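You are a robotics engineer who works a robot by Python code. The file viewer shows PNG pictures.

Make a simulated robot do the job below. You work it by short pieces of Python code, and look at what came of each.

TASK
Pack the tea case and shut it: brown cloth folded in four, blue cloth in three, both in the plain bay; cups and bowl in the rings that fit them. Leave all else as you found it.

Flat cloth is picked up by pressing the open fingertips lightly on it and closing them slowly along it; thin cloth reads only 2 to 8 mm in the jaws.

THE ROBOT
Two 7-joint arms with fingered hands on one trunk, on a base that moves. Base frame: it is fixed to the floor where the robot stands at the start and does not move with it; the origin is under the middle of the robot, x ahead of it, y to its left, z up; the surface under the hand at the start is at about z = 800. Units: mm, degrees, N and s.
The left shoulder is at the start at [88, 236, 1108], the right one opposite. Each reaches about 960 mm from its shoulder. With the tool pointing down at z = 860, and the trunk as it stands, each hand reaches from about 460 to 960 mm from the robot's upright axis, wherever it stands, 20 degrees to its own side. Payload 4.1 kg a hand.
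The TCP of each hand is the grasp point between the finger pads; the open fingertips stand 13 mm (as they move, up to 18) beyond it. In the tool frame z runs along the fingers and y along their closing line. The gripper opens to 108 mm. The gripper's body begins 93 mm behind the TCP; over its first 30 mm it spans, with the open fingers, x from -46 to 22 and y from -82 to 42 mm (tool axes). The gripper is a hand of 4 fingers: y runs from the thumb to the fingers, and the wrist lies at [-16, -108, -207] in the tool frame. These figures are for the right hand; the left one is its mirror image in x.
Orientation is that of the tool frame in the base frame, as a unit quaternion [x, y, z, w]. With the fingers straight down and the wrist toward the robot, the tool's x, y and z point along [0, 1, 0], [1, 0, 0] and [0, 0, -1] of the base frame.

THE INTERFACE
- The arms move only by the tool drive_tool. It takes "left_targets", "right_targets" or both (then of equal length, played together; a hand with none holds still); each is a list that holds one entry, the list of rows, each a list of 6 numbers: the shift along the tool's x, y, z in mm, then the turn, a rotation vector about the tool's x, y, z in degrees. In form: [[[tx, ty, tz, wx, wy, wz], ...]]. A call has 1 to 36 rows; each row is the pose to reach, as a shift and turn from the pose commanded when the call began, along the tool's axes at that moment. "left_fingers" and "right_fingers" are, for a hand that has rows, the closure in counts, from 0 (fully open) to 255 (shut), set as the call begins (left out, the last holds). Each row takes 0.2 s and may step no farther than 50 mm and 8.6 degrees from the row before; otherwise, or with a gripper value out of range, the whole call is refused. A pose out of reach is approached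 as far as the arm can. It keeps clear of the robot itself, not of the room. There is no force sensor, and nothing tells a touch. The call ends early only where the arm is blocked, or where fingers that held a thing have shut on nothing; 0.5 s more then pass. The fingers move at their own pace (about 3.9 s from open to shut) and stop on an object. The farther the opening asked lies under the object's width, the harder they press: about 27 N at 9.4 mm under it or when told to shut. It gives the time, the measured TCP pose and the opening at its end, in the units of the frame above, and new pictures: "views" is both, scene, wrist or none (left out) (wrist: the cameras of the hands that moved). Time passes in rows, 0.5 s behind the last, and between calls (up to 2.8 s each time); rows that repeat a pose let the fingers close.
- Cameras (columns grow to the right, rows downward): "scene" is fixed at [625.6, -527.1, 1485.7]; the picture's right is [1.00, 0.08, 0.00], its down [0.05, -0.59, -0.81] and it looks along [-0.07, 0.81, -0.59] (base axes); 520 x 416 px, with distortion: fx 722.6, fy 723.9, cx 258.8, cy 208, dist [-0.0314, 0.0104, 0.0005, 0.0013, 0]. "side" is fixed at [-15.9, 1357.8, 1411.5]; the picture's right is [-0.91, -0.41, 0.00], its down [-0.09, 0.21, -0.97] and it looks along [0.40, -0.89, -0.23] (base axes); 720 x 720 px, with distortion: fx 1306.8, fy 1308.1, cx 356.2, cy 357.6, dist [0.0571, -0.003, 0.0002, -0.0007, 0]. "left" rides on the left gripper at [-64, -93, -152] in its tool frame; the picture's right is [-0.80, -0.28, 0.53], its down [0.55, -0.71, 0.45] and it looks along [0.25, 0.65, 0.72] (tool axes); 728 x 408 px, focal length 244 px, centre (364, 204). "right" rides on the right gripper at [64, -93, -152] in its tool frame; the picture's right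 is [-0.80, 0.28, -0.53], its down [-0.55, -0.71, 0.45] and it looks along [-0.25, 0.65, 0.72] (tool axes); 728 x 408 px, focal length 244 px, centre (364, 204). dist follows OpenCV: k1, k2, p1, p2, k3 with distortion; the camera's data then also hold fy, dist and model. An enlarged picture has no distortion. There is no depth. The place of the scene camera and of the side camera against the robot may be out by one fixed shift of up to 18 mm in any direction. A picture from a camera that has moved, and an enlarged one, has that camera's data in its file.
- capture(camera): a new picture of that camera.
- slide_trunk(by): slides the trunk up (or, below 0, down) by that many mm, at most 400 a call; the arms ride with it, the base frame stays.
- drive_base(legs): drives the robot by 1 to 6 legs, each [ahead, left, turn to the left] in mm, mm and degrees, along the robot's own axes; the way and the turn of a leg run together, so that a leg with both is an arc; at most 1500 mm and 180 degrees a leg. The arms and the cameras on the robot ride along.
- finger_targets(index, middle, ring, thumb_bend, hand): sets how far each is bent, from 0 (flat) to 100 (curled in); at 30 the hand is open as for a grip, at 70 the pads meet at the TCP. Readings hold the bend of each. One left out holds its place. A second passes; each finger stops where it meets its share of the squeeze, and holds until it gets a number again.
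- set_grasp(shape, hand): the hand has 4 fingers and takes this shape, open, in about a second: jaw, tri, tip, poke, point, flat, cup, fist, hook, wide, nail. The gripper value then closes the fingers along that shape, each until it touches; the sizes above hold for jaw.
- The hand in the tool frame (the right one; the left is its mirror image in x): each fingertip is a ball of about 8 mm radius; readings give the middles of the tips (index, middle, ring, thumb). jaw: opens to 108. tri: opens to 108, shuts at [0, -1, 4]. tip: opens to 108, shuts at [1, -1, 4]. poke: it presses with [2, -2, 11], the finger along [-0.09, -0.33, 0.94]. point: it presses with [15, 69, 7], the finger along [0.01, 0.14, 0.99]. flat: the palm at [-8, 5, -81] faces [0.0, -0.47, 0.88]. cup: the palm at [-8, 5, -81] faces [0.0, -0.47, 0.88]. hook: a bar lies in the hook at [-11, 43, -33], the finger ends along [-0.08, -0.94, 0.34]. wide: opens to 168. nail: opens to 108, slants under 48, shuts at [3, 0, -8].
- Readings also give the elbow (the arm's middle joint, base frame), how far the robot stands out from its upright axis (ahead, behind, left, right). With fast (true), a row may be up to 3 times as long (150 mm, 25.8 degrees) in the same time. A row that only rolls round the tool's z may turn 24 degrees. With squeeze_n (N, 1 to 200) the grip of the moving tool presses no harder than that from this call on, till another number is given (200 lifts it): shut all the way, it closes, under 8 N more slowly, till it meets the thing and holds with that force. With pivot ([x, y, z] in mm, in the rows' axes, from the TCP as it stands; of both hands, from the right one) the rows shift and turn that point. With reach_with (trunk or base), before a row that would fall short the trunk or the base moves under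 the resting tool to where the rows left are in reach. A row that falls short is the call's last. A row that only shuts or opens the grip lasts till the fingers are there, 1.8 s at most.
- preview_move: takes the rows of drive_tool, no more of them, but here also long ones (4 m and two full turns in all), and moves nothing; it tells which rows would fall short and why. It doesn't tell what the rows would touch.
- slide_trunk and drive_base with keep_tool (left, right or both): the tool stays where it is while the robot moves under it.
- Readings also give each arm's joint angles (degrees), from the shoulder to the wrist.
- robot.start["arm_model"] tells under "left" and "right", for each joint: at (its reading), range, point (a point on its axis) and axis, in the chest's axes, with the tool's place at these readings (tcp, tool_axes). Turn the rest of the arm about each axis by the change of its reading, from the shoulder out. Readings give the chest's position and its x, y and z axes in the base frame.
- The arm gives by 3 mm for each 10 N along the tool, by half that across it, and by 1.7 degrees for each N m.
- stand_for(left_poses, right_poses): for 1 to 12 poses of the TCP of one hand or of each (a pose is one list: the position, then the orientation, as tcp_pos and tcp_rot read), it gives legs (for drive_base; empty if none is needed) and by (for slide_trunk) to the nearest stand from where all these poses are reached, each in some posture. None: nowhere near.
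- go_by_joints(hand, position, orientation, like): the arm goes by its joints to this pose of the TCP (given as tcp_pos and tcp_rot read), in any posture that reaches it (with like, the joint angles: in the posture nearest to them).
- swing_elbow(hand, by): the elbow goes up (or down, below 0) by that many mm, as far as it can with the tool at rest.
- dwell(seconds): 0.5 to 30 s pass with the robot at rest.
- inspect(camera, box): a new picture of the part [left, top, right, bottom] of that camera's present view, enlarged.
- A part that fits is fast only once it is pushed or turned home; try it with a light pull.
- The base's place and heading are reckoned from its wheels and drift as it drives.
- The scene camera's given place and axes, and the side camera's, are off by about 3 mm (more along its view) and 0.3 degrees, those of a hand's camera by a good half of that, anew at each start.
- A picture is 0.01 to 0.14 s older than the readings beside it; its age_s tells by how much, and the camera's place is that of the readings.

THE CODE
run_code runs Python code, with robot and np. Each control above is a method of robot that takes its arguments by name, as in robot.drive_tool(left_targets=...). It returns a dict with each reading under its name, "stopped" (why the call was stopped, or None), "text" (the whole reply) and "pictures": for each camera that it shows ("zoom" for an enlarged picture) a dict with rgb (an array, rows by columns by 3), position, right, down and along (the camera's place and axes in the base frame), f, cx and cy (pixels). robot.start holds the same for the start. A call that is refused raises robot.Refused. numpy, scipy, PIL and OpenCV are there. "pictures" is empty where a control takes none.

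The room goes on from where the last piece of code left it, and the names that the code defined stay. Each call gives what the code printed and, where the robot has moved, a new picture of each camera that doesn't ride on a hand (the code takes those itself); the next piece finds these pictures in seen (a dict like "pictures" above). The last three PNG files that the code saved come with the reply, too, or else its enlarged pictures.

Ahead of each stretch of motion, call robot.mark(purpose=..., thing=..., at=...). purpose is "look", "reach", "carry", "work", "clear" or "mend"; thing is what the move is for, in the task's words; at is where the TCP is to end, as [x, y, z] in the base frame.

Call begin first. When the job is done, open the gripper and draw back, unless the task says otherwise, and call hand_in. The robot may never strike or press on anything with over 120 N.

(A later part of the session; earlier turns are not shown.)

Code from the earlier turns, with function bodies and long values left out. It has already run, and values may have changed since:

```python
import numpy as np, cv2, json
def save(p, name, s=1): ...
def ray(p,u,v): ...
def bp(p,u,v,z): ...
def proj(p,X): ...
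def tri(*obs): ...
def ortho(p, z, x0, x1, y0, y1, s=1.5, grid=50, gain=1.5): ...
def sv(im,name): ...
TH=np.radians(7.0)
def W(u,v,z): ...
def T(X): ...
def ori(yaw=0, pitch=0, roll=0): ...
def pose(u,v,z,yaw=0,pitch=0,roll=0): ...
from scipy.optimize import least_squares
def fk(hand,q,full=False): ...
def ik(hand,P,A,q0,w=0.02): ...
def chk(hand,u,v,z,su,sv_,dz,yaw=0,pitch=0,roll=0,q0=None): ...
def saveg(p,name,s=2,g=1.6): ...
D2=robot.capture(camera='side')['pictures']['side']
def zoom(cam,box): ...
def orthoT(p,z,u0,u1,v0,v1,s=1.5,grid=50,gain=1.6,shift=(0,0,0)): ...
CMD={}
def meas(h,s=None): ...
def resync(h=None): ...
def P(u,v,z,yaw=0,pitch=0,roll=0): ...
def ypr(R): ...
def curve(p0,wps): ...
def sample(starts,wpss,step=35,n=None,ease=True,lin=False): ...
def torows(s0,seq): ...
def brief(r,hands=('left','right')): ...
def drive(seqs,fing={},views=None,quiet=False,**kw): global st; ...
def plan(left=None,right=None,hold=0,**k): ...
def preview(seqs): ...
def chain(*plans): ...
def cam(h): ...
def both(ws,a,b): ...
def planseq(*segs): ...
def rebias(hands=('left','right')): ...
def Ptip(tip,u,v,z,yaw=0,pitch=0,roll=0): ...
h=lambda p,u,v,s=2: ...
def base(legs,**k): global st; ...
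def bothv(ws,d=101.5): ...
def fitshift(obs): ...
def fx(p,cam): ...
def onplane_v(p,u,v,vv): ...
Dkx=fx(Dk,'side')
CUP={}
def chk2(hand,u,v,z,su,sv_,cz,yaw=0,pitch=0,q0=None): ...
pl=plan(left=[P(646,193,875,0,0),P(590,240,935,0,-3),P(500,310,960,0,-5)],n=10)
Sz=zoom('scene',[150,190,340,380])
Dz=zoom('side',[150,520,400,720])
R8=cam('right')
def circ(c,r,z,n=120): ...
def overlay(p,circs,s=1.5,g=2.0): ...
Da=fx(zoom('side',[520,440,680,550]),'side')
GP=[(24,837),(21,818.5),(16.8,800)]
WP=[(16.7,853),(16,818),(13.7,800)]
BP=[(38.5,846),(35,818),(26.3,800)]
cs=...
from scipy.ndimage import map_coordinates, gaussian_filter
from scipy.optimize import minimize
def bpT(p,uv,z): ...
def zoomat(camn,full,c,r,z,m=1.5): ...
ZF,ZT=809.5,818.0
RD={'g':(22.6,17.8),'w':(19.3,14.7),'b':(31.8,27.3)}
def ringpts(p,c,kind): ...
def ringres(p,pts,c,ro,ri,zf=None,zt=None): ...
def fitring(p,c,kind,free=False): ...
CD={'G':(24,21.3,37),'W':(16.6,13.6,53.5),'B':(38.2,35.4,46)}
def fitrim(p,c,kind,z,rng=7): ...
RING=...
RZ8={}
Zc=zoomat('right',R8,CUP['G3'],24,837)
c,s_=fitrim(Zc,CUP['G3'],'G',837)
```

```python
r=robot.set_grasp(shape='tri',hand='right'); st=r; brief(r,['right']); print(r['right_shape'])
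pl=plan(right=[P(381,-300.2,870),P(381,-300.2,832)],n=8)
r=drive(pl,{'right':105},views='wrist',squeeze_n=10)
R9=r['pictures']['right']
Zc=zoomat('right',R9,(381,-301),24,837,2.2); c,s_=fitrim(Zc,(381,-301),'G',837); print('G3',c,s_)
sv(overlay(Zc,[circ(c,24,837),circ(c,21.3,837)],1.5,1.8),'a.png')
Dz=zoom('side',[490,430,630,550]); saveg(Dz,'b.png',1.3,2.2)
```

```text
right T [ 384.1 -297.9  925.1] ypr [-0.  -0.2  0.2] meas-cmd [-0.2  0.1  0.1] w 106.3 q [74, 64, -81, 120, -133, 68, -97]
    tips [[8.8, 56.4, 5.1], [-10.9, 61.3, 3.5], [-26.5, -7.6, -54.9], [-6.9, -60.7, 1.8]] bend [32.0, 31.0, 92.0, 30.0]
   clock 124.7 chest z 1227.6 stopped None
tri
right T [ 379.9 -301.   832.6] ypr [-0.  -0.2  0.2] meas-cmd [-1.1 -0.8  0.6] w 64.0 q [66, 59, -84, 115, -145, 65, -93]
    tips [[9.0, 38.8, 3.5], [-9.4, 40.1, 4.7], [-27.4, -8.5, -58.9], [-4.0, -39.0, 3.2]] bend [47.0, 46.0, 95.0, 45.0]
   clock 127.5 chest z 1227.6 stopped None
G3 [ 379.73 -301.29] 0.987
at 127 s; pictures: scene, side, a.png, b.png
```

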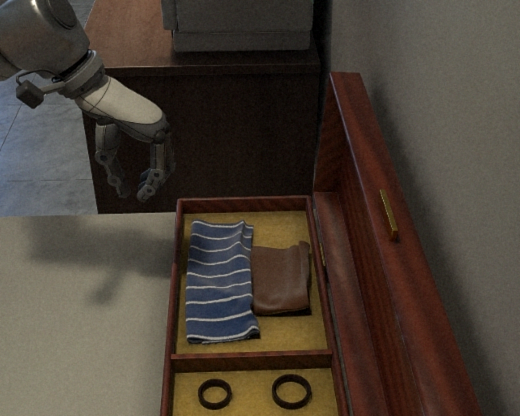

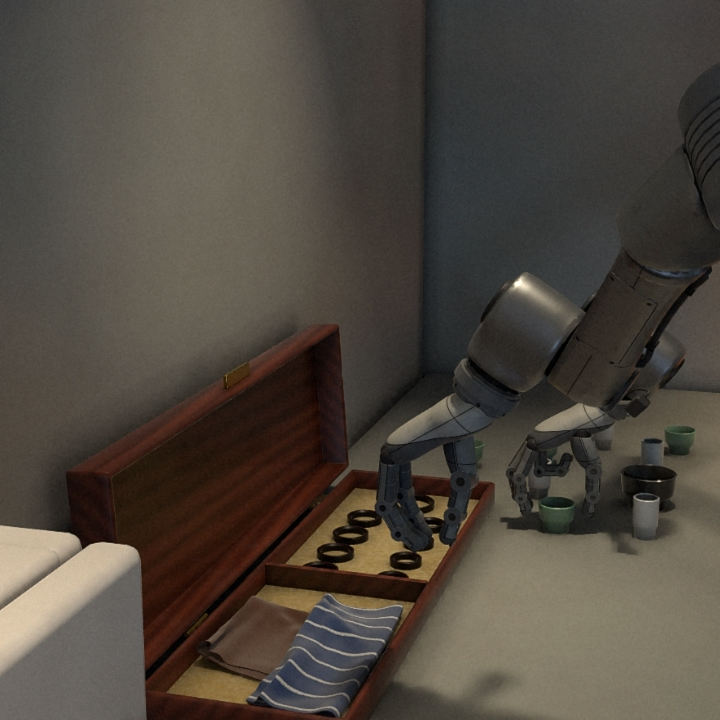

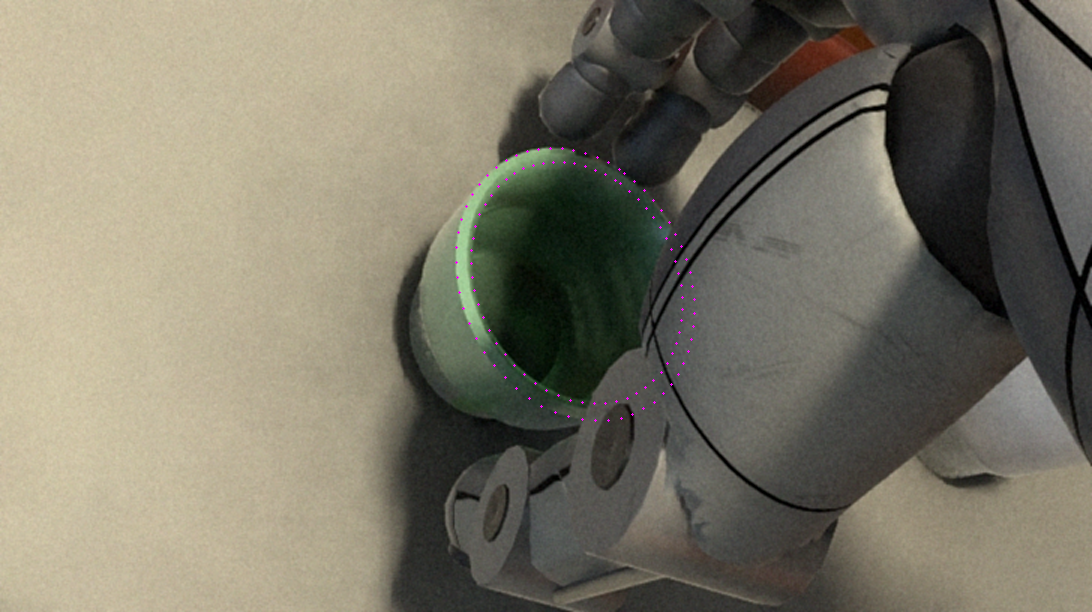

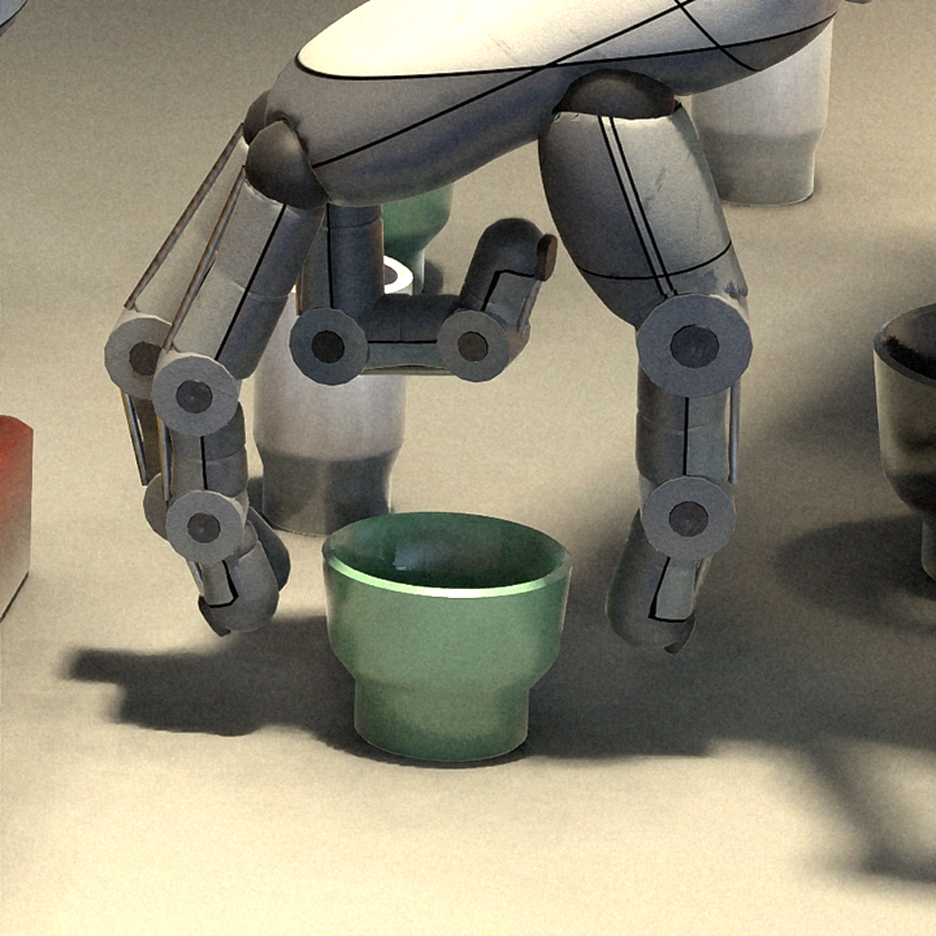

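```python
pl=plan(right=[CMD['right']],n=1,hold=3)
r=drive(pl,{'right':255},squeeze_n=10)
zg=meas('right')[0][2]
if 40<r['right_grip_width']<52:
    rebias(['right'])
    robot.mark(purpose='carry',thing='green cup',at=[float(a) for a in W(623,-49,840)])
    pl=plan(right=[P(385,-298,868),P(470,-205,898),P(600,-70,888),P(623,-49,860)],step=32)
    pv=preview(pl)
    if 'every row' in pv['text']:
        r=drive(pl,views='wrist')
        R10=r['pictures']['right']; saveg(R10,'r.png',2)
        Dz=zoom('side',[270,490,410,610]); saveg(Dz,'b.png',1.3,2.2)
        Sz=zoom('scene',[220,300,360,416]); saveg(Sz,'a.png',2,2.2)
```

```text
right T [ 380.  -300.9  832.6] ypr [-0.  -0.2  0.2] meas-cmd [-1.  -0.7  0.6] w 39.0 q [66, 59, -84, 115, -145, 65, -93]
    tips [[9.2, 26.7, 3.8], [-9.4, 26.2, 4.0], [-26.5, -6.1, -69.9], [-2.2, -28.8, 3.7]] bend [56.0, 56.0, 100.0, 55.0]
   clock 130.0 chest z 1227.6 stopped None
at 130 s; pictures: scene, side
```

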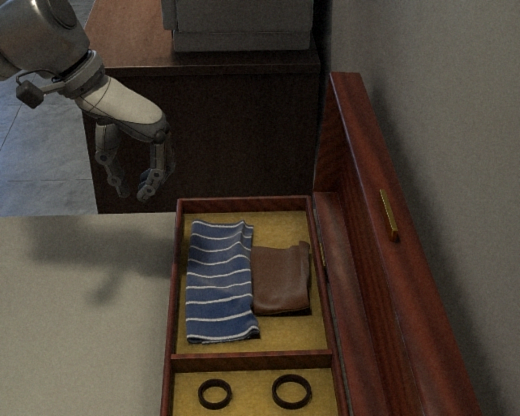

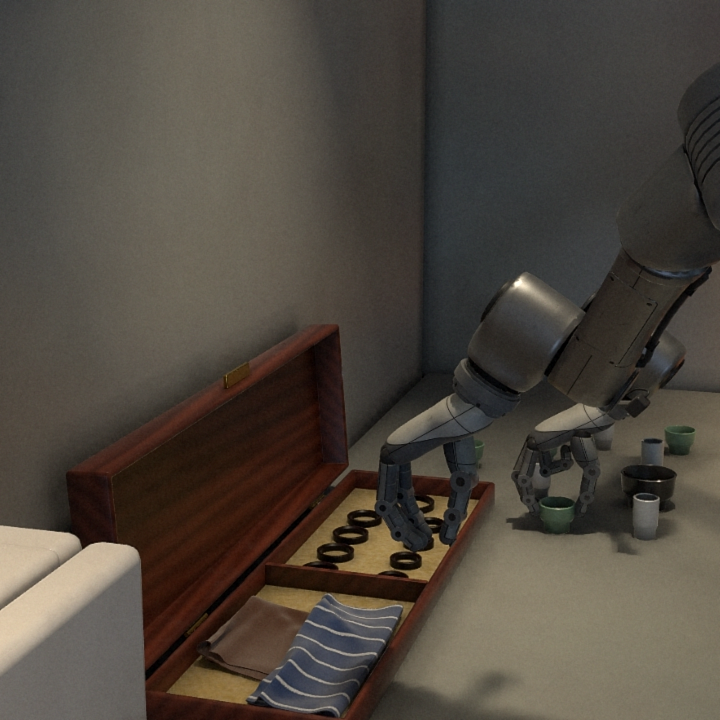

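```python
Dz0=zoom('side',[490,430,630,550]); saveg(Dz0,'c.png',1.0,2.2)
Rn=cam('right'); Zc=zoomat('right',Rn,(380,-301),24,837,2.2); c,s_=fitrim(Zc,(380,-301),'G',837); print('G3 gripped',c,s_)
rebias(['right'])
robot.mark(purpose='carry',thing='green cup',at=[float(a) for a in W(623,-49,840)])
pl=plan(right=[P(385,-298,868),P(470,-205,898),P(600,-70,888),P(623,-49,860)],step=32)
pv=preview(pl)
if 'every row' in pv['text'] and abs(c[0]-380)<4:
    r=drive(pl,views='wrist')
    R10=r['pictures']['right']; saveg(R10,'r.png',2)
    Dz=zoom('side',[270,490,410,610]); saveg(Dz,'b.png',1.3,2.2)
```

```text
G3 gripped [ 379.76 -300.34] 0.968
15 rows: every row is in reach
right fingertips at the last pose, as now bent (base frame): [[650.0, 40.0, 856.0], [652.0, 22.0, 856.0], [621.0, 0.0, 930.0], [596.0, 22.0, 857.0]]
right T [623.4 -49.  859.7] ypr [-0.   0.2 -0. ] meas-cmd [ 0.4 -0.  -0.3] w 39.5 q [80, 11, -76, 38, -126, 54, -126]
    tips [[10.6, 27.1, 3.8], [-9.4, 26.2, 4.0], [-27.1, -4.7, -71.3], [-2.2, -28.8, 3.7]] bend [56.0, 56.0, 100.0, 55.0]
   clock 134.2 chest z 1227.6 stopped None
at 134 s; pictures: scene, side, c.png, r.png, b.png
```

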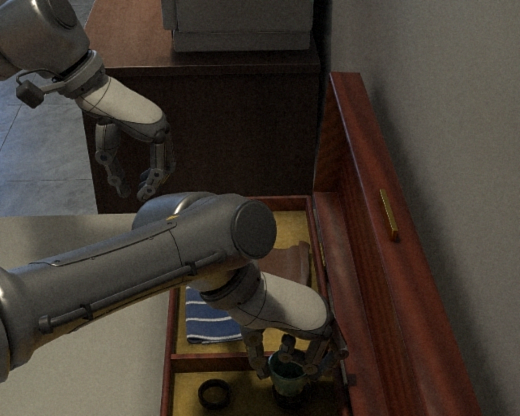

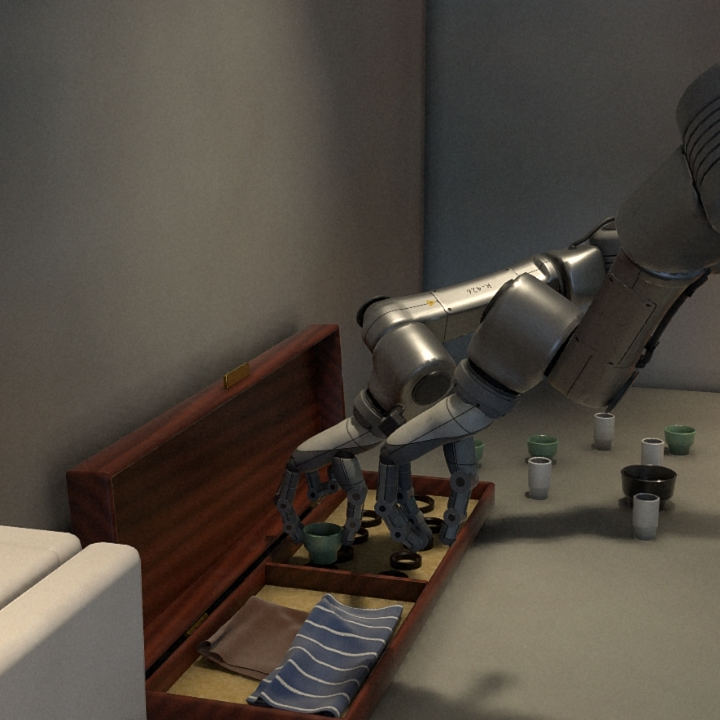

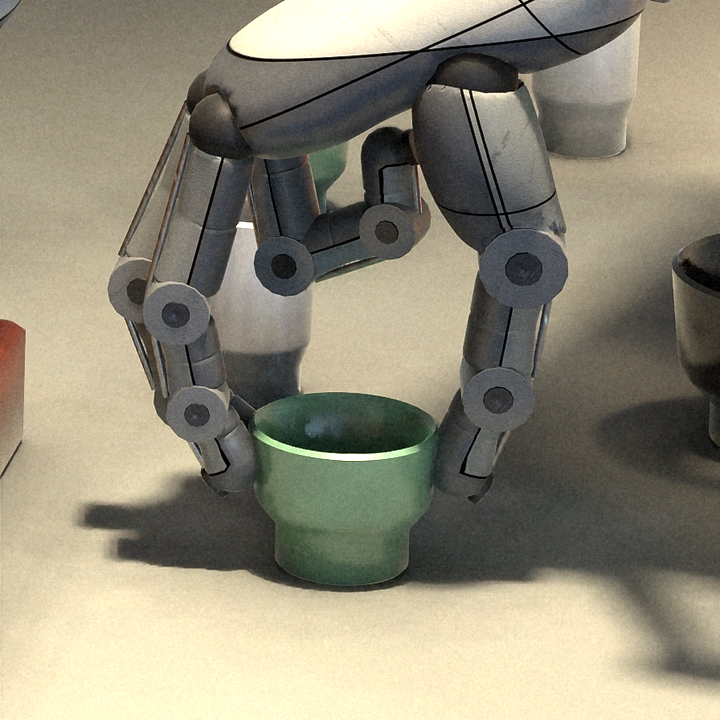

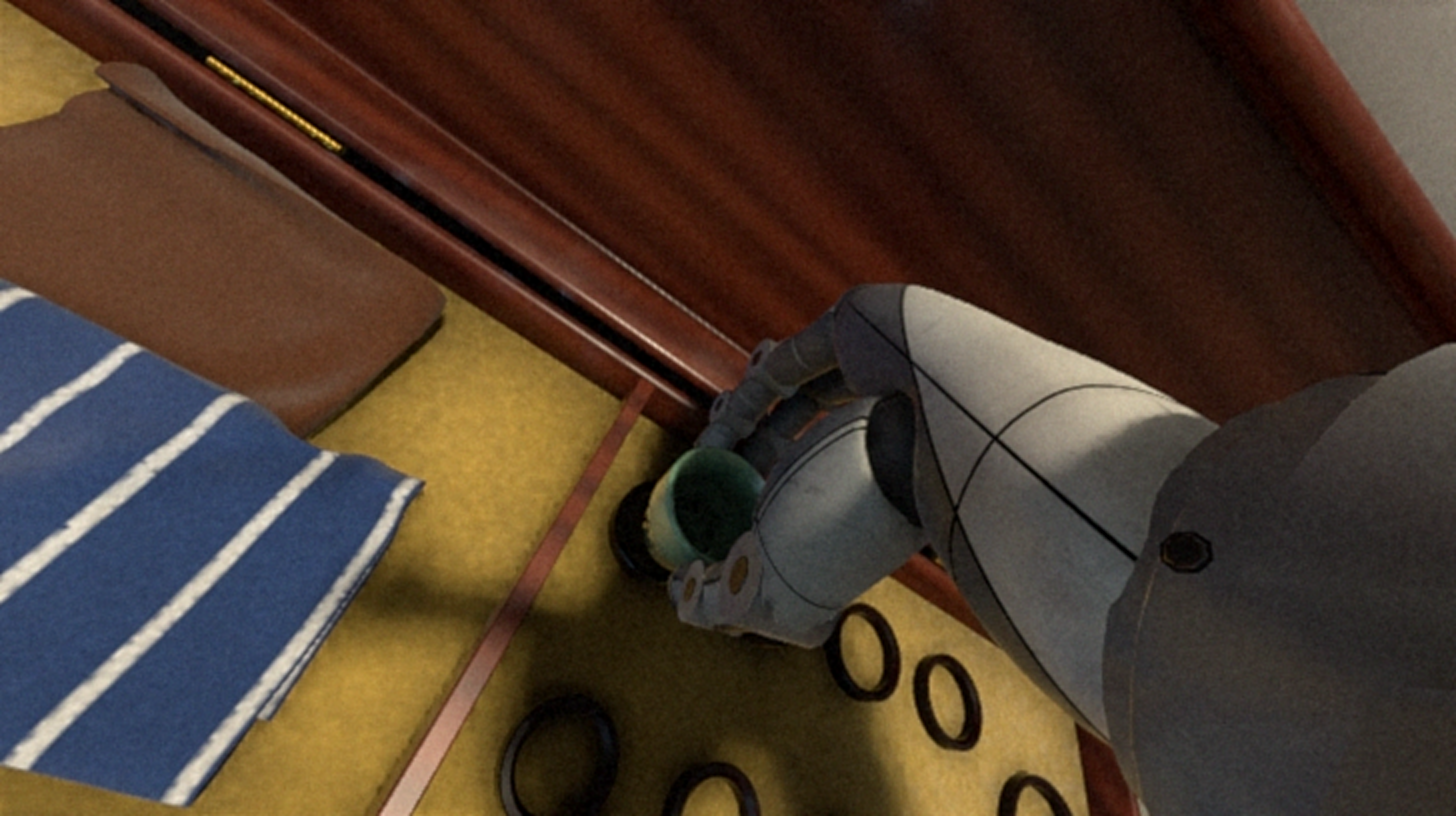

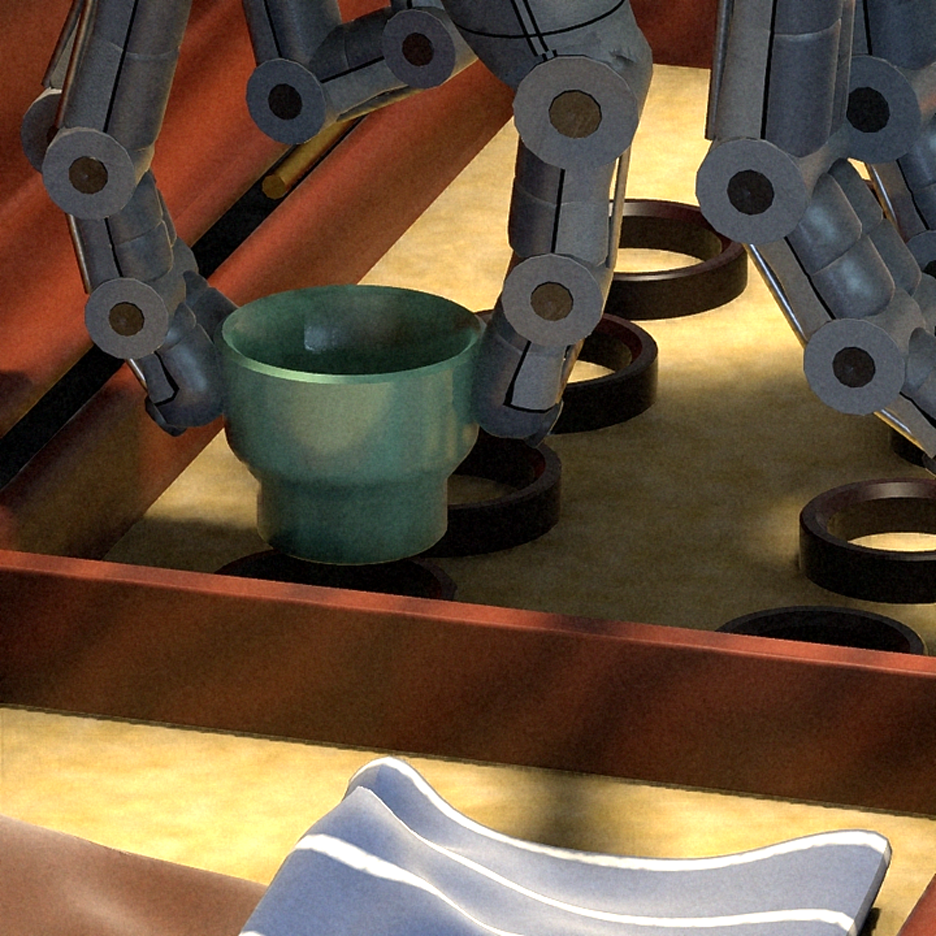

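```python
R10=cam('right')
RING={'g1':(623,-49.6),'g2':(622.8,-112.6),'g3':(622.6,-175.5),'g4':(622.4,-238.4),'w1':(534.3,-49.4),'w2':(534.1,-112.4),'w3':(533.9,-175.2),'w4':(533.7,-238.1),'b':(577.8,-310.9)}
RZ10={k:zoomat('right',R10,RING[k],RD[k[0]][0],814) for k in ('g1','w1','g3','g4','w2')}
for zf,zt in [(809.5,818),(807.5,816),(805.5,814)]:
    ZF,ZT=zf,zt; print(zf)
    for k in RZ10: print('  ',k,'here',fitring(RZ10[k],RING[k],k[0],True),'  R8',fitring(RZ8[k],RING[k],k[0],True))
zr=837+meas('right')[0][2]-zg
Zc=zoomat('right',R10,(623,-49),24,zr-15,2.4); c,s_=fitrim(Zc,(623,-49),'G',zr); print('cup',c,s_,zr)
sv(overlay(Zc,[circ(c,24,zr),circ(c,21.3,zr),circ(RING['g1'],22.6,807.5),circ(RING['g1'],22.6,816)],1.5,3),'a.png')
Sz=fx(zoom('scene',[245,335,340,416]),'scene'); saveg(Sz,'b.png',2,4)
```

```text
809.5
   g1 here (array([630.04, -52.44,  27.58,  18.02]), 0.29, 4139)   R8 (array([622.86, -49.88,  22.39,  17.7 ]), 0.82, 2021)
   w1 here (array([538.92, -45.28,  18.3 ,  14.25]), 0.6, 2918)   R8 (array([534.26, -49.66,  18.97,  14.29]), 0.88, 2043)
   g3 here (array([ 625.18, -169.57,   22.27,   21.57]), 0.44, 3194)   R8 (array([ 622.51, -175.6 ,   22.35,   17.77]), 0.9, 1561)
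   g4 here (array([ 625.46, -232.93,   22.36,   17.59]), 0.86, 2516)   R8 (array([ 622.35, -238.48,   22.34,   17.83]), 0.9, 1448)
   w2 here (array([ 538.07, -106.89,   19.01,   14.41]), 0.63, 1006)   R8 (array([ 534.05, -112.47,   18.91,   14.34]), 0.89, 1807)
807.5
   g1 here (array([631.04, -53.16,  27.9 ,  18.18]), 0.29, 4116)   R8 (array([625.37, -48.48,  22.61,  17.79]), 0.82, 2021)
   w1 here (array([538.98, -45.9 ,  18.5 ,  14.41]), 0.6, 2900)   R8 (array([536.09, -48.26,  19.14,  14.37]), 0.88, 2043)
   g3 here (array([ 625.79, -170.94,   21.73,   16.71]), 0.49, 2564)   R8 (array([ 625.01, -175.15,   22.55,   17.88]), 0.9, 1560)
   g4 here (array([ 626.41, -235.44,   22.63,   17.72]), 0.86, 2510)   R8 (array([ 624.86, -238.51,   22.54,   17.93]), 0.9, 1444)
   w2 here (array([ 538.21, -108.03,   19.19,   14.44]), 0.6, 1082)   R8 (array([ 535.88, -111.54,   19.08,   14.43]), 0.89, 1806)
805.5
   g1 here (array([632.05, -53.86,  28.23,  18.36]), 0.28, 3989)   R8 (array([627.87, -47.08,  22.81,  17.9 ]), 0.82, 2021)
   w1 here (array([539.06, -46.52,  18.7 ,  14.61]), 0.61, 2839)   R8 (array([537.92, -46.86,  19.33,  14.43]), 0.88, 2042)
   g3 here (array([ 625.92, -172.56,   21.22,   16.23]), 0.41, 2870)   R8 (array([ 627.51, -174.71,   22.78,   17.95]), 0.91, 1558)
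   g4 here (array([ 627.37, -237.95,   22.89,   17.87]), 0.85, 2516)   R8 (array([ 627.36, -238.54,   22.76,   18.01]), 0.91, 1434)
   w2 here (array([ 538.41, -109.01,   19.36,   14.37]), 0.61, 1186)   R8 (array([ 537.71, -110.62,   19.25,   14.5 ]), 0.89, 1804)
cup [623.29 -48.33] 0.993 864.1
at 134 s; pictures: a.png, b.png
```

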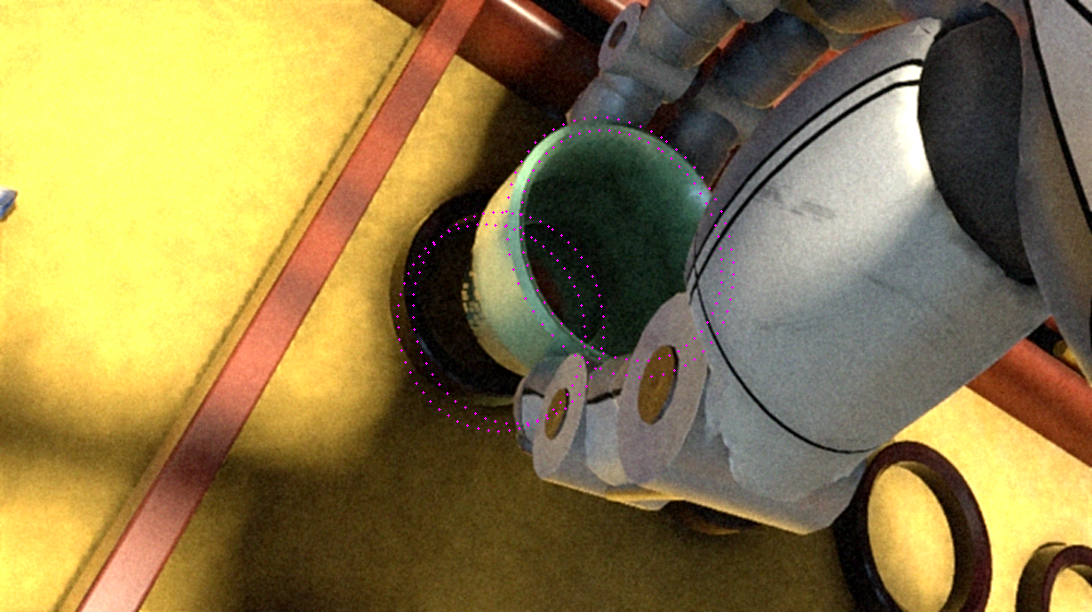

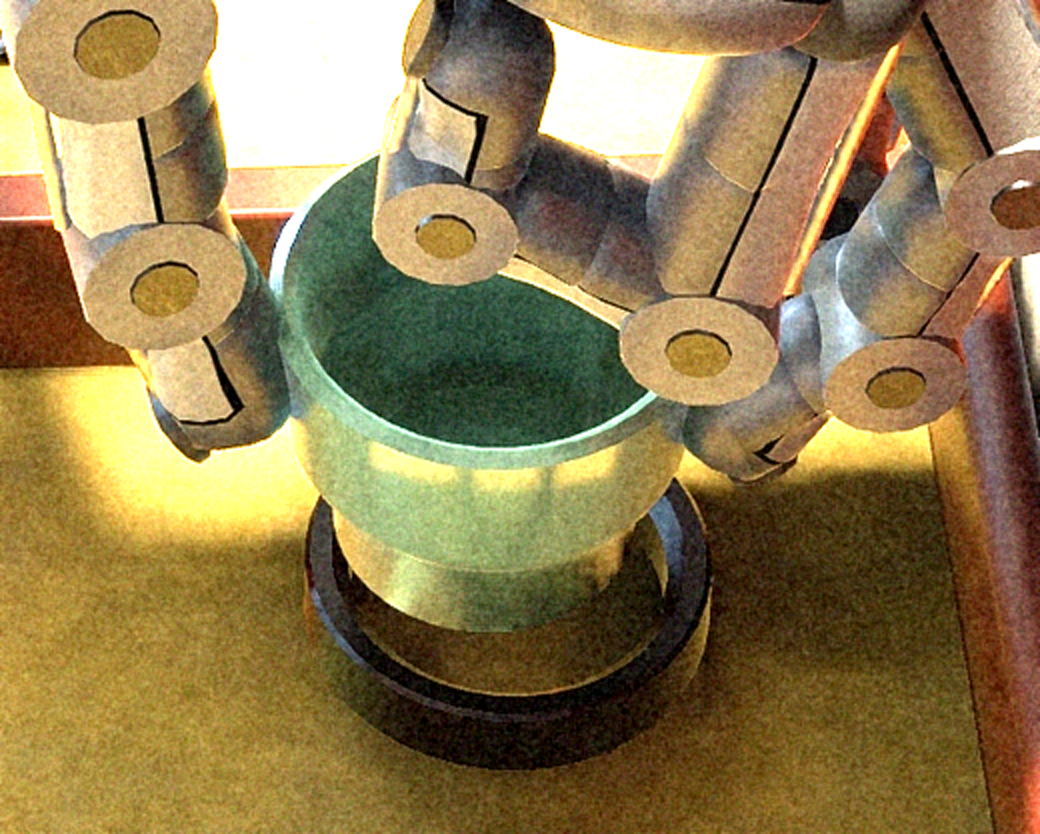

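```python
ZF,ZT=805.0,813.5
RING={'g1':(628.2,-46.6),'g2':(628.1,-110.6),'g3':(628.0,-174.6),'g4':(627.9,-238.5),'w1':(538.7,-46.6),'w2':(538.4,-110.3),'w3':(538.2,-174.3),'w4':(538.0,-238.2)}
print('b',fitring(RZ8['b'],(582,-311),'b',True),'w4',fitring(RZ8['w4'],RING['w4'],'w',True))
rebias(['right'])
pl=plan(right=[P(626.2,-47.2,851),P(626.2,-47.2,838)],n=5,hold=1)
r=drive(pl)
Sz=fx(zoom('scene',[245,335,340,416]),'scene'); saveg(Sz,'b.png',1.6,4)
Rn=cam('right'); Zc=zoomat('right',Rn,(626,-47),24,835,2.4); c,s_=fitrim(Zc,(626,-47),'G',843.5); print('cup',c,s_)
sv(overlay(Zc,[circ(c,24,843.5),circ(c,21.3,843.5)],1.3,3),'a.png')
```

```text
b (array([ 582.7 , -312.28,   31.74,   27.1 ]), 0.72, 1875) w4 (array([ 537.78, -238.16,   19.25,   14.66]), 0.87, 1486)
right T [625.7 -46.1 839.6] ypr [-0.   0.2  0.2] meas-cmd [-0.5  1.1  1.6] w 40.0 q [78, 8, -76, 33, -126, 51, -128]
    tips [[10.6, 27.1, 3.8], [-9.4, 26.2, 4.0], [-27.1, -4.7, -71.3], [-2.2, -28.8, 3.7]] bend [56.0, 56.0, 100.0, 55.0]
   clock 135.9 chest z 1227.6 stopped None
cup [626.29 -46.04] 1.007
at 136 s; pictures: scene, side, b.png, a.png
```

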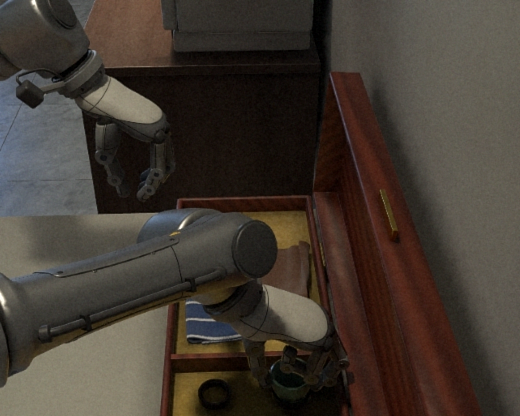

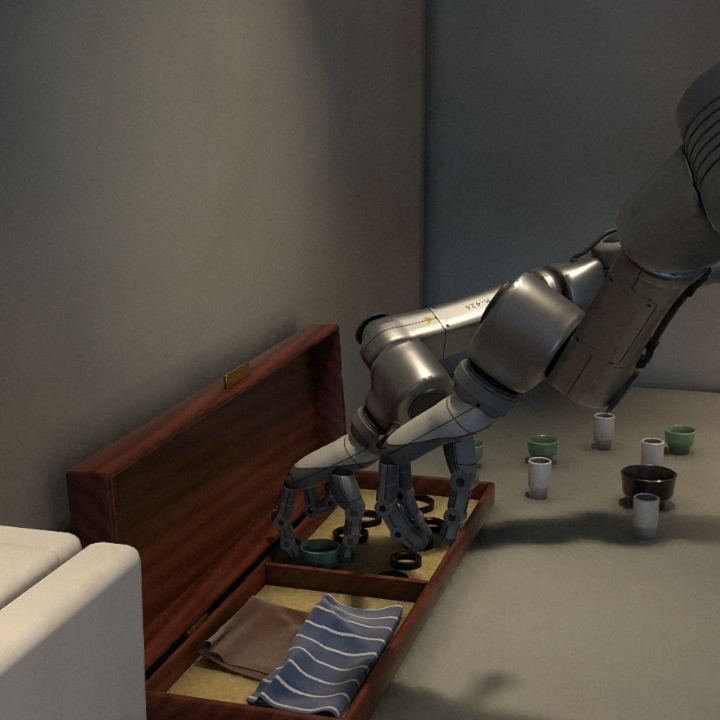

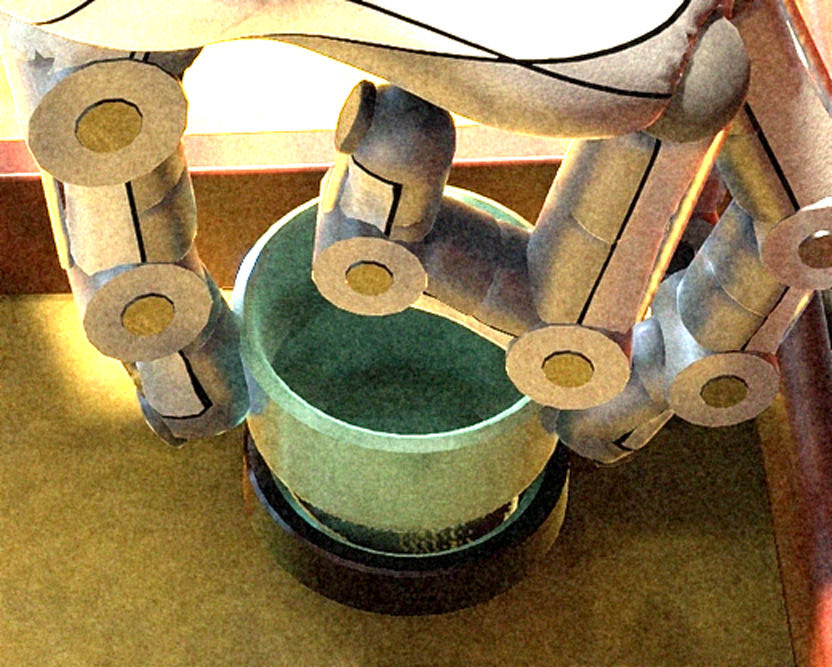

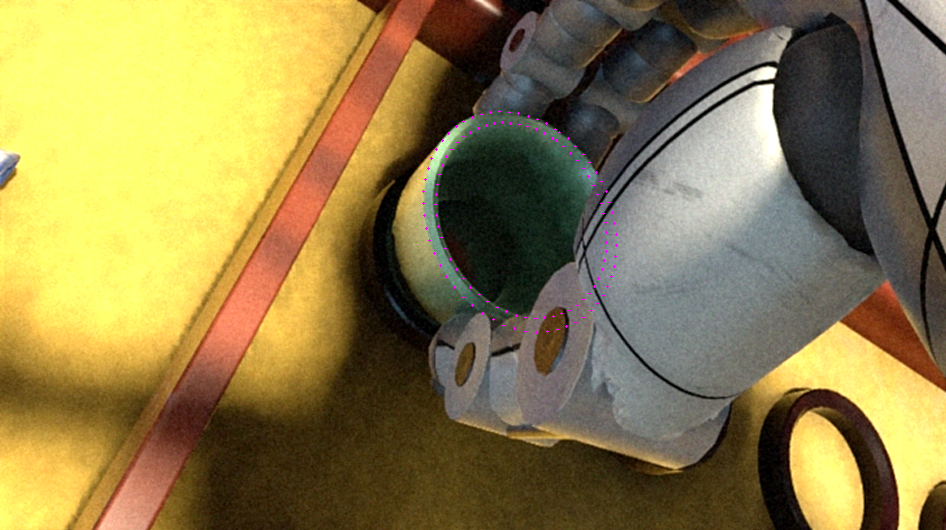

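```python
OFF=np.array([-4.0,-4.3])
KIND={'G':dict(op=112,zg=832.3,zh=876,nm='green cup',w=(36,44)),'W':dict(op=148,zg=846,zh=892,nm='white cup',w=(21,31)),'B':dict(op=40,zg=838,zh=890,nm='bowl',w=(63,75))}
def offs(yaw):
    a=np.radians(yaw); return np.array([0.1*np.cos(a)+0.2*np.sin(a),0.1*np.sin(a)-0.2*np.cos(a)])
def go_next(name,yaw=0,mid=None,zt=898,relop=None,prev='green cup'):
    k=KIND[name[0]]; c=CUP[name][:2]+OFF; p0=T(CMD['right'][0]); y0=ypr(CMD['right'][1])[0]
    robot.mark(purpose='reach',thing=k['nm'],at=[float(a) for a in W(c[0],c[1],k['zg'])])
    d=c-p0[:2]; d/=np.linalg.norm(d)
    wps=[P(p0[0],p0[1],p0[2]+26,y0),P(*(p0[:2]+35*d),zt-4,y0+(yaw-y0)*0.1)]+([P(*mid,zt+4,(yaw+y0)/2)] if mid else [])+[P(*(c-40*d),zt,yaw+(y0-yaw)*0.1),P(c[0],c[1],k['zh'],yaw)]
    pl=planseq(dict(right=[CMD['right']],n=1,hold=1),dict(right=wps,step=36))
    pv=preview(pl)
    if 'every row' not in pv['text']: return None
    r=drive(pl,{'right':relop or k['op']},views='wrist'); Rn=r['pictures']['right']
    ro,ri,H=CD[name[0]]; Z=zoomat('right',Rn,c,ro,800+H,2.4); cc,s_=fitrim(Z,c,name[0],800+H,9); print(name,'guess',c.round(1),'fit',cc,s_)
    sv(overlay(Z,[circ(cc,ro,800+H),circ(cc,ri,800+H)],1.2,2.2),'a.png')
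    return cc
def pick_carry(name,cc,ring,yaw=0,zt=None,mid=None,ryaw=0):
    global zg
    k=KIND[name[0]]; rebias(['right']); g=cc+offs(yaw)
    drive(plan(right=[P(g[0],g[1],k['zh']-12,yaw),P(g[0],g[1],k['zg'],yaw)],n=4),{'right':k['op']},quiet=True)
    r=drive(plan(right=[CMD['right']],n=1,hold=2),{'right':255},squeeze_n=10)
    zg=meas('right')[0][2]
    if not k['w'][0]<r['right_grip_width']<k['w'][1]: print('odd width'); return None
    return carry(name,ring,yaw,zt,mid,ryaw)
def carry(name,ring,yaw=0,zt=None,mid=None,ryaw=0):
    k=KIND[name[0]]; rebias(['right']); g=T(CMD['right'][0])[:2]
    t=np.array(RING[ring])+[-2.0,0.0]; zt=zt or zg+75; d=t-g; d/=np.linalg.norm(d)
    robot.mark(purpose='carry',thing=k['nm'],at=[float(a) for a in W(t[0],t[1],zg+7)])
    wps=[P(*(g+4*d),zg+32,yaw),P(*(g+45*d),zt,yaw+(ryaw-yaw)*0.12)]+([P(*mid,zt+2,(yaw+ryaw)/2)] if mid else [])+[P(*(t-38*d),zt-3,ryaw+(yaw-ryaw)*0.08),P(*(t-3*d),zg+48,ryaw),P(t[0],t[1],zg+27,ryaw)]
    pl=plan(right=wps,step=32); pv=preview(pl)
    if 'every row' not in pv['text']: return None
    r=drive(pl,views='wrist'); return inhand(name,ring,r['pictures']['right'])
def inhand(name,ring,Rn):
    ro,ri,H=CD[name[0]]; p=T(meas('right')[0]); zr=800+H+p[2]-zg
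    Z=zoomat('right',Rn,p[:2],ro,zr-15,2.5 if name[0]=='G' else 3.3 if name[0]=='W' else 1.9); cc,s_=fitrim(Z,p[:2],name[0],zr,5)
    print('in hand',cc,s_,'rel tcp',(cc-p[:2]).round(1),'to ring',(np.array(RING[ring])+[-1.9,0.4]-cc).round(1))
    fr={'G':16.8,'W':13.7,'B':26.3}[name[0]]
    sv(overlay(Z,[circ(cc,ro,zr),circ(cc,ri,zr),circ(cc,fr,zr-H),circ(RING[ring],RD[ring[0]][0],ZF),circ(RING[ring],RD[ring[0]][0],ZT)],1.4,3),'a.png')
    D2x_=fx(D2,'side'); uv=proj(D2x_,W(p[0]+4,p[1]+4,p[2]-22))[0]
    Dz=zoom('side',[uv[0]-60,uv[1]-60,uv[0]+60,uv[1]+60]); saveg(Dz,'b.png',1.2,2.4)
    return cc
def seat(name,ring,cc,corr=None):
    p=T(meas('right')[0]); y=ypr(CMD['right'][1])[0]; rebias(['right'])
    t=p[:2]+(np.array(RING[ring])+[-1.9,0.4]-cc if corr is None else np.array(corr))
    r=drive(plan(right=[P(t[0],t[1],zg+19,y),P(t[0],t[1],zg+5.6,y)],n=4,hold=1))
    dz=meas('right')[0][2]-zg; print('bottom at',round(800+dz,1)); return dz<8.6
cc=go_next('G1')
```

```text
19 rows: every row is in reach
right fingertips at the last pose, as now bent (base frame): [[632.0, -444.0, 872.0], [635.0, -462.0, 872.0], [605.0, -484.0, 947.0], [578.0, -462.0, 873.0]]
right T [ 546.3 -526.7  876.8] ypr [-0.   0.2  0.2] meas-cmd [-0.8  0.7  0.8] w 59.8 q [61, 69, -76, 73, -103, 36, -155]
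    tips [[9.1, 38.2, 3.6], [-8.7, 38.2, 3.6], [-26.4, -8.2, -60.5], [-3.7, -37.9, 2.8]] bend [48.0, 47.0, 95.0, 48.0]
   clock 141.8 chest z 1226.9 stopped None
G1 guess [ 547.1 -527.4] fit [ 546.84 -533.36] 0.977
at 142 s; pictures: scene, side, a.png
```

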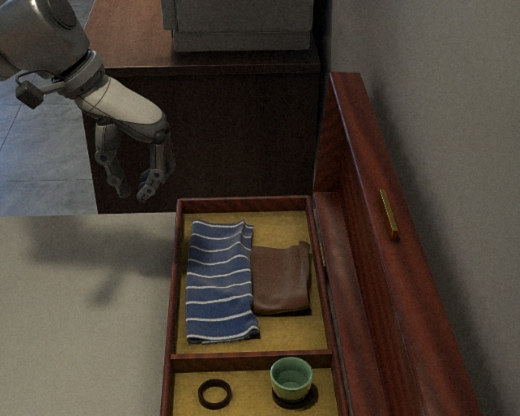

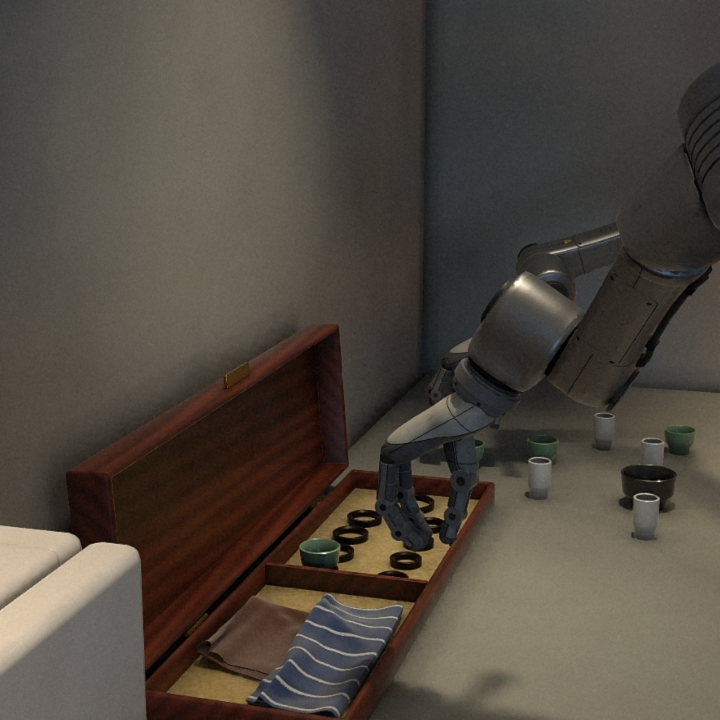

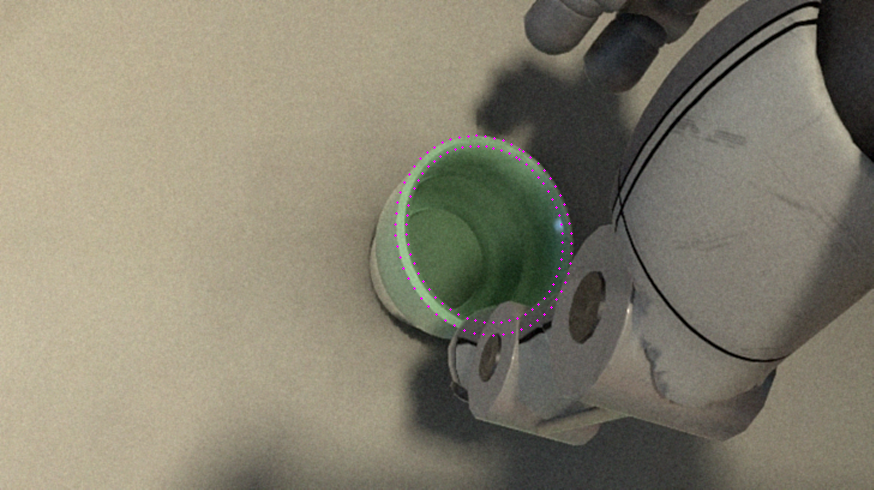

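```python
ch=pick_carry('G1',cc,'g2')
```

```text
right T [ 547.7 -533.9  832. ] ypr [-0.   0.2  0.2] meas-cmd [ 0.8 -0.4 -0.3] w 38.7 q [58, 66, -76, 68, -103, 32, -157]
    tips [[8.0, 27.7, 3.3], [-9.9, 25.8, 4.6], [-26.5, -5.3, -68.9], [-1.9, -29.1, 3.0]] bend [55.0, 56.0, 100.0, 55.0]
   clock 145.2 chest z 1226.9 stopped None
18 rows: every row is in reach
right fingertips at the last pose, as now bent (base frame): [[660.0, -22.0, 855.0], [661.0, -41.0, 855.0], [631.0, -62.0, 928.0], [606.0, -39.0, 856.0]]
right T [ 626.1 -108.4  859.1] ypr [-0.   0.2 -0. ] meas-cmd [-0.   2.2  0.1] w 39.8 q [78, 19, -78, 47, -124, 53, -125]
    tips [[8.0, 27.7, 3.3], [-9.9, 25.8, 4.6], [-26.9, -5.1, -71.1], [-1.9, -29.1, 3.0]] bend [56.0, 56.0, 100.0, 55.0]
   clock 149.3 chest z 1226.9 stopped None
in hand [ 624.67 -107.43] 1.009 rel tcp [-1.4  1. ] to ring [ 1.5 -2.8]
at 149 s; pictures: scene, side, a.png, b.png
```

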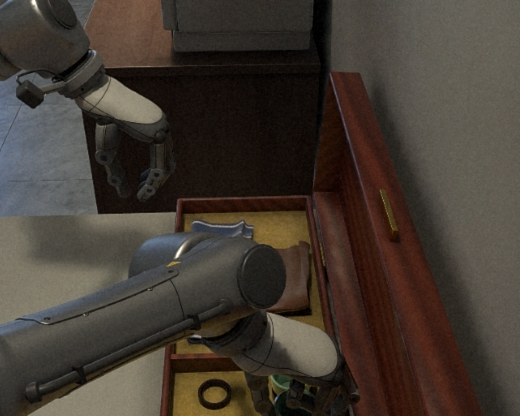

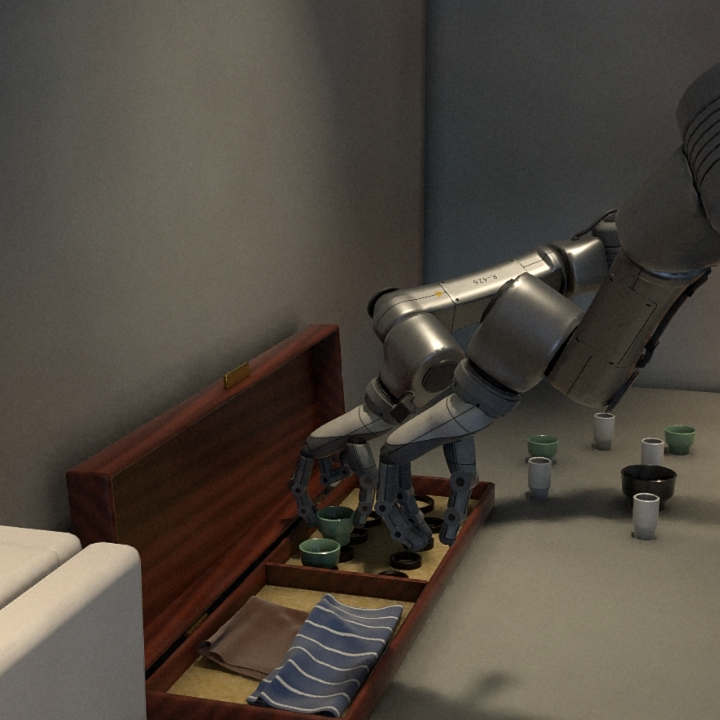

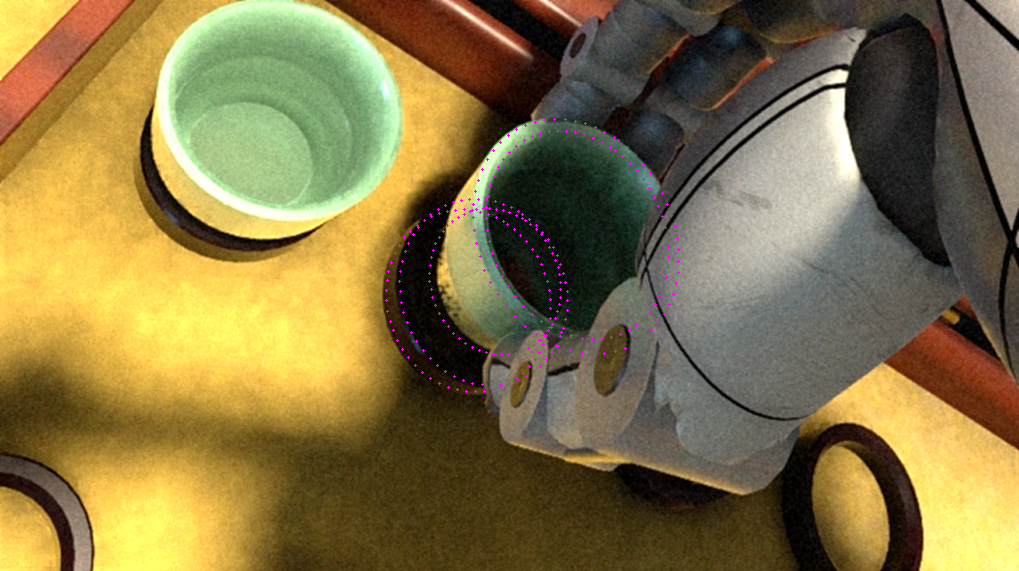

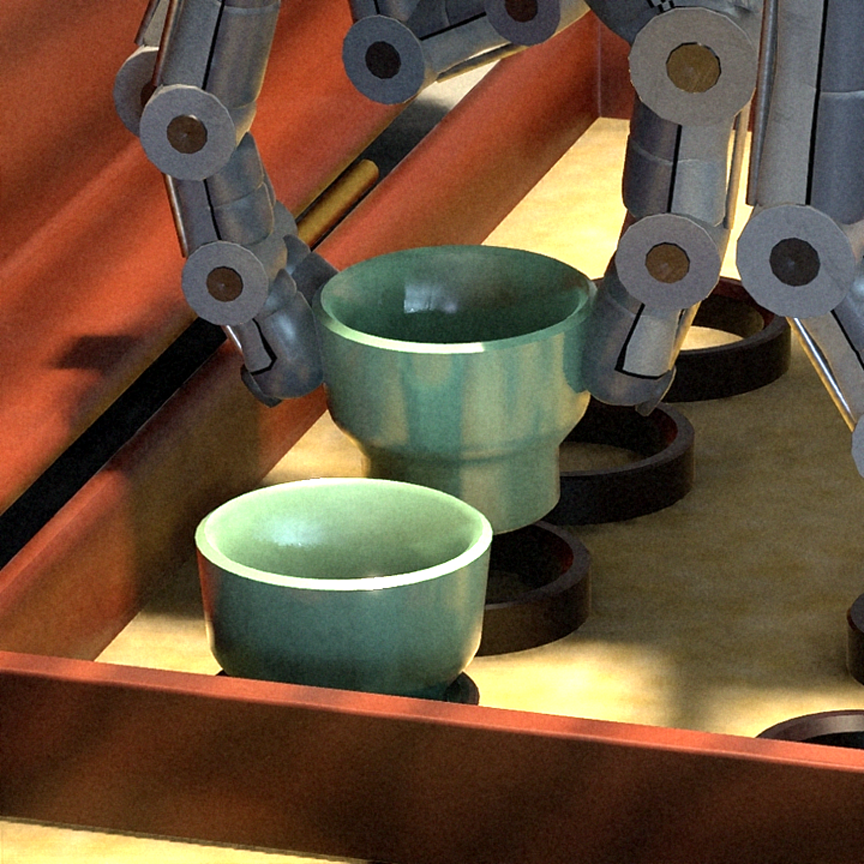

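```python
if seat('G1','g2',ch,[2.0,-2.6]):
    OFF=np.array([-4.0,-9.5]); cc=go_next('G2',yaw=-10)
```

```text
right T [ 627.8 -111.   839.3] ypr [-0.   0.2  0.2] meas-cmd [-0.2 -0.   1.7] w 38.7 q [77, 18, -78, 44, -125, 51, -126]
    tips [[8.5, 25.7, 4.6], [-8.9, 26.3, 3.8], [-26.9, -5.1, -71.1], [-1.9, -29.4, 2.6]] bend [56.0, 57.0, 100.0, 55.0]
   clock 150.8 chest z 1226.9 stopped None
bottom at 807.3
20 rows: every row is in reach
right fingertips at the last pose, as now bent (base frame): [[539.0, -525.0, 871.0], [538.0, -543.0, 871.0], [507.0, -559.0, 946.0], [482.0, -533.0, 872.0]]
right T [ 444.  -590.4  875.3] ypr [-9.6  0.3  0.3] meas-cmd [ 0.1 -2.2 -0.7] w 60.3 q [60, 84, -82, 91, -116, 34, -131]
    tips [[8.7, 36.9, 4.0], [-8.3, 37.2, 4.5], [-27.0, -6.1, -60.2], [-4.0, -37.9, 3.4]] bend [48.0, 48.0, 95.0, 47.0]
   clock 156.2 chest z 1227.4 stopped None
G2 guess [ 443.9 -588.2] fit [ 441.34 -584.98] 0.971
at 156 s; pictures: scene, side, a.png
```

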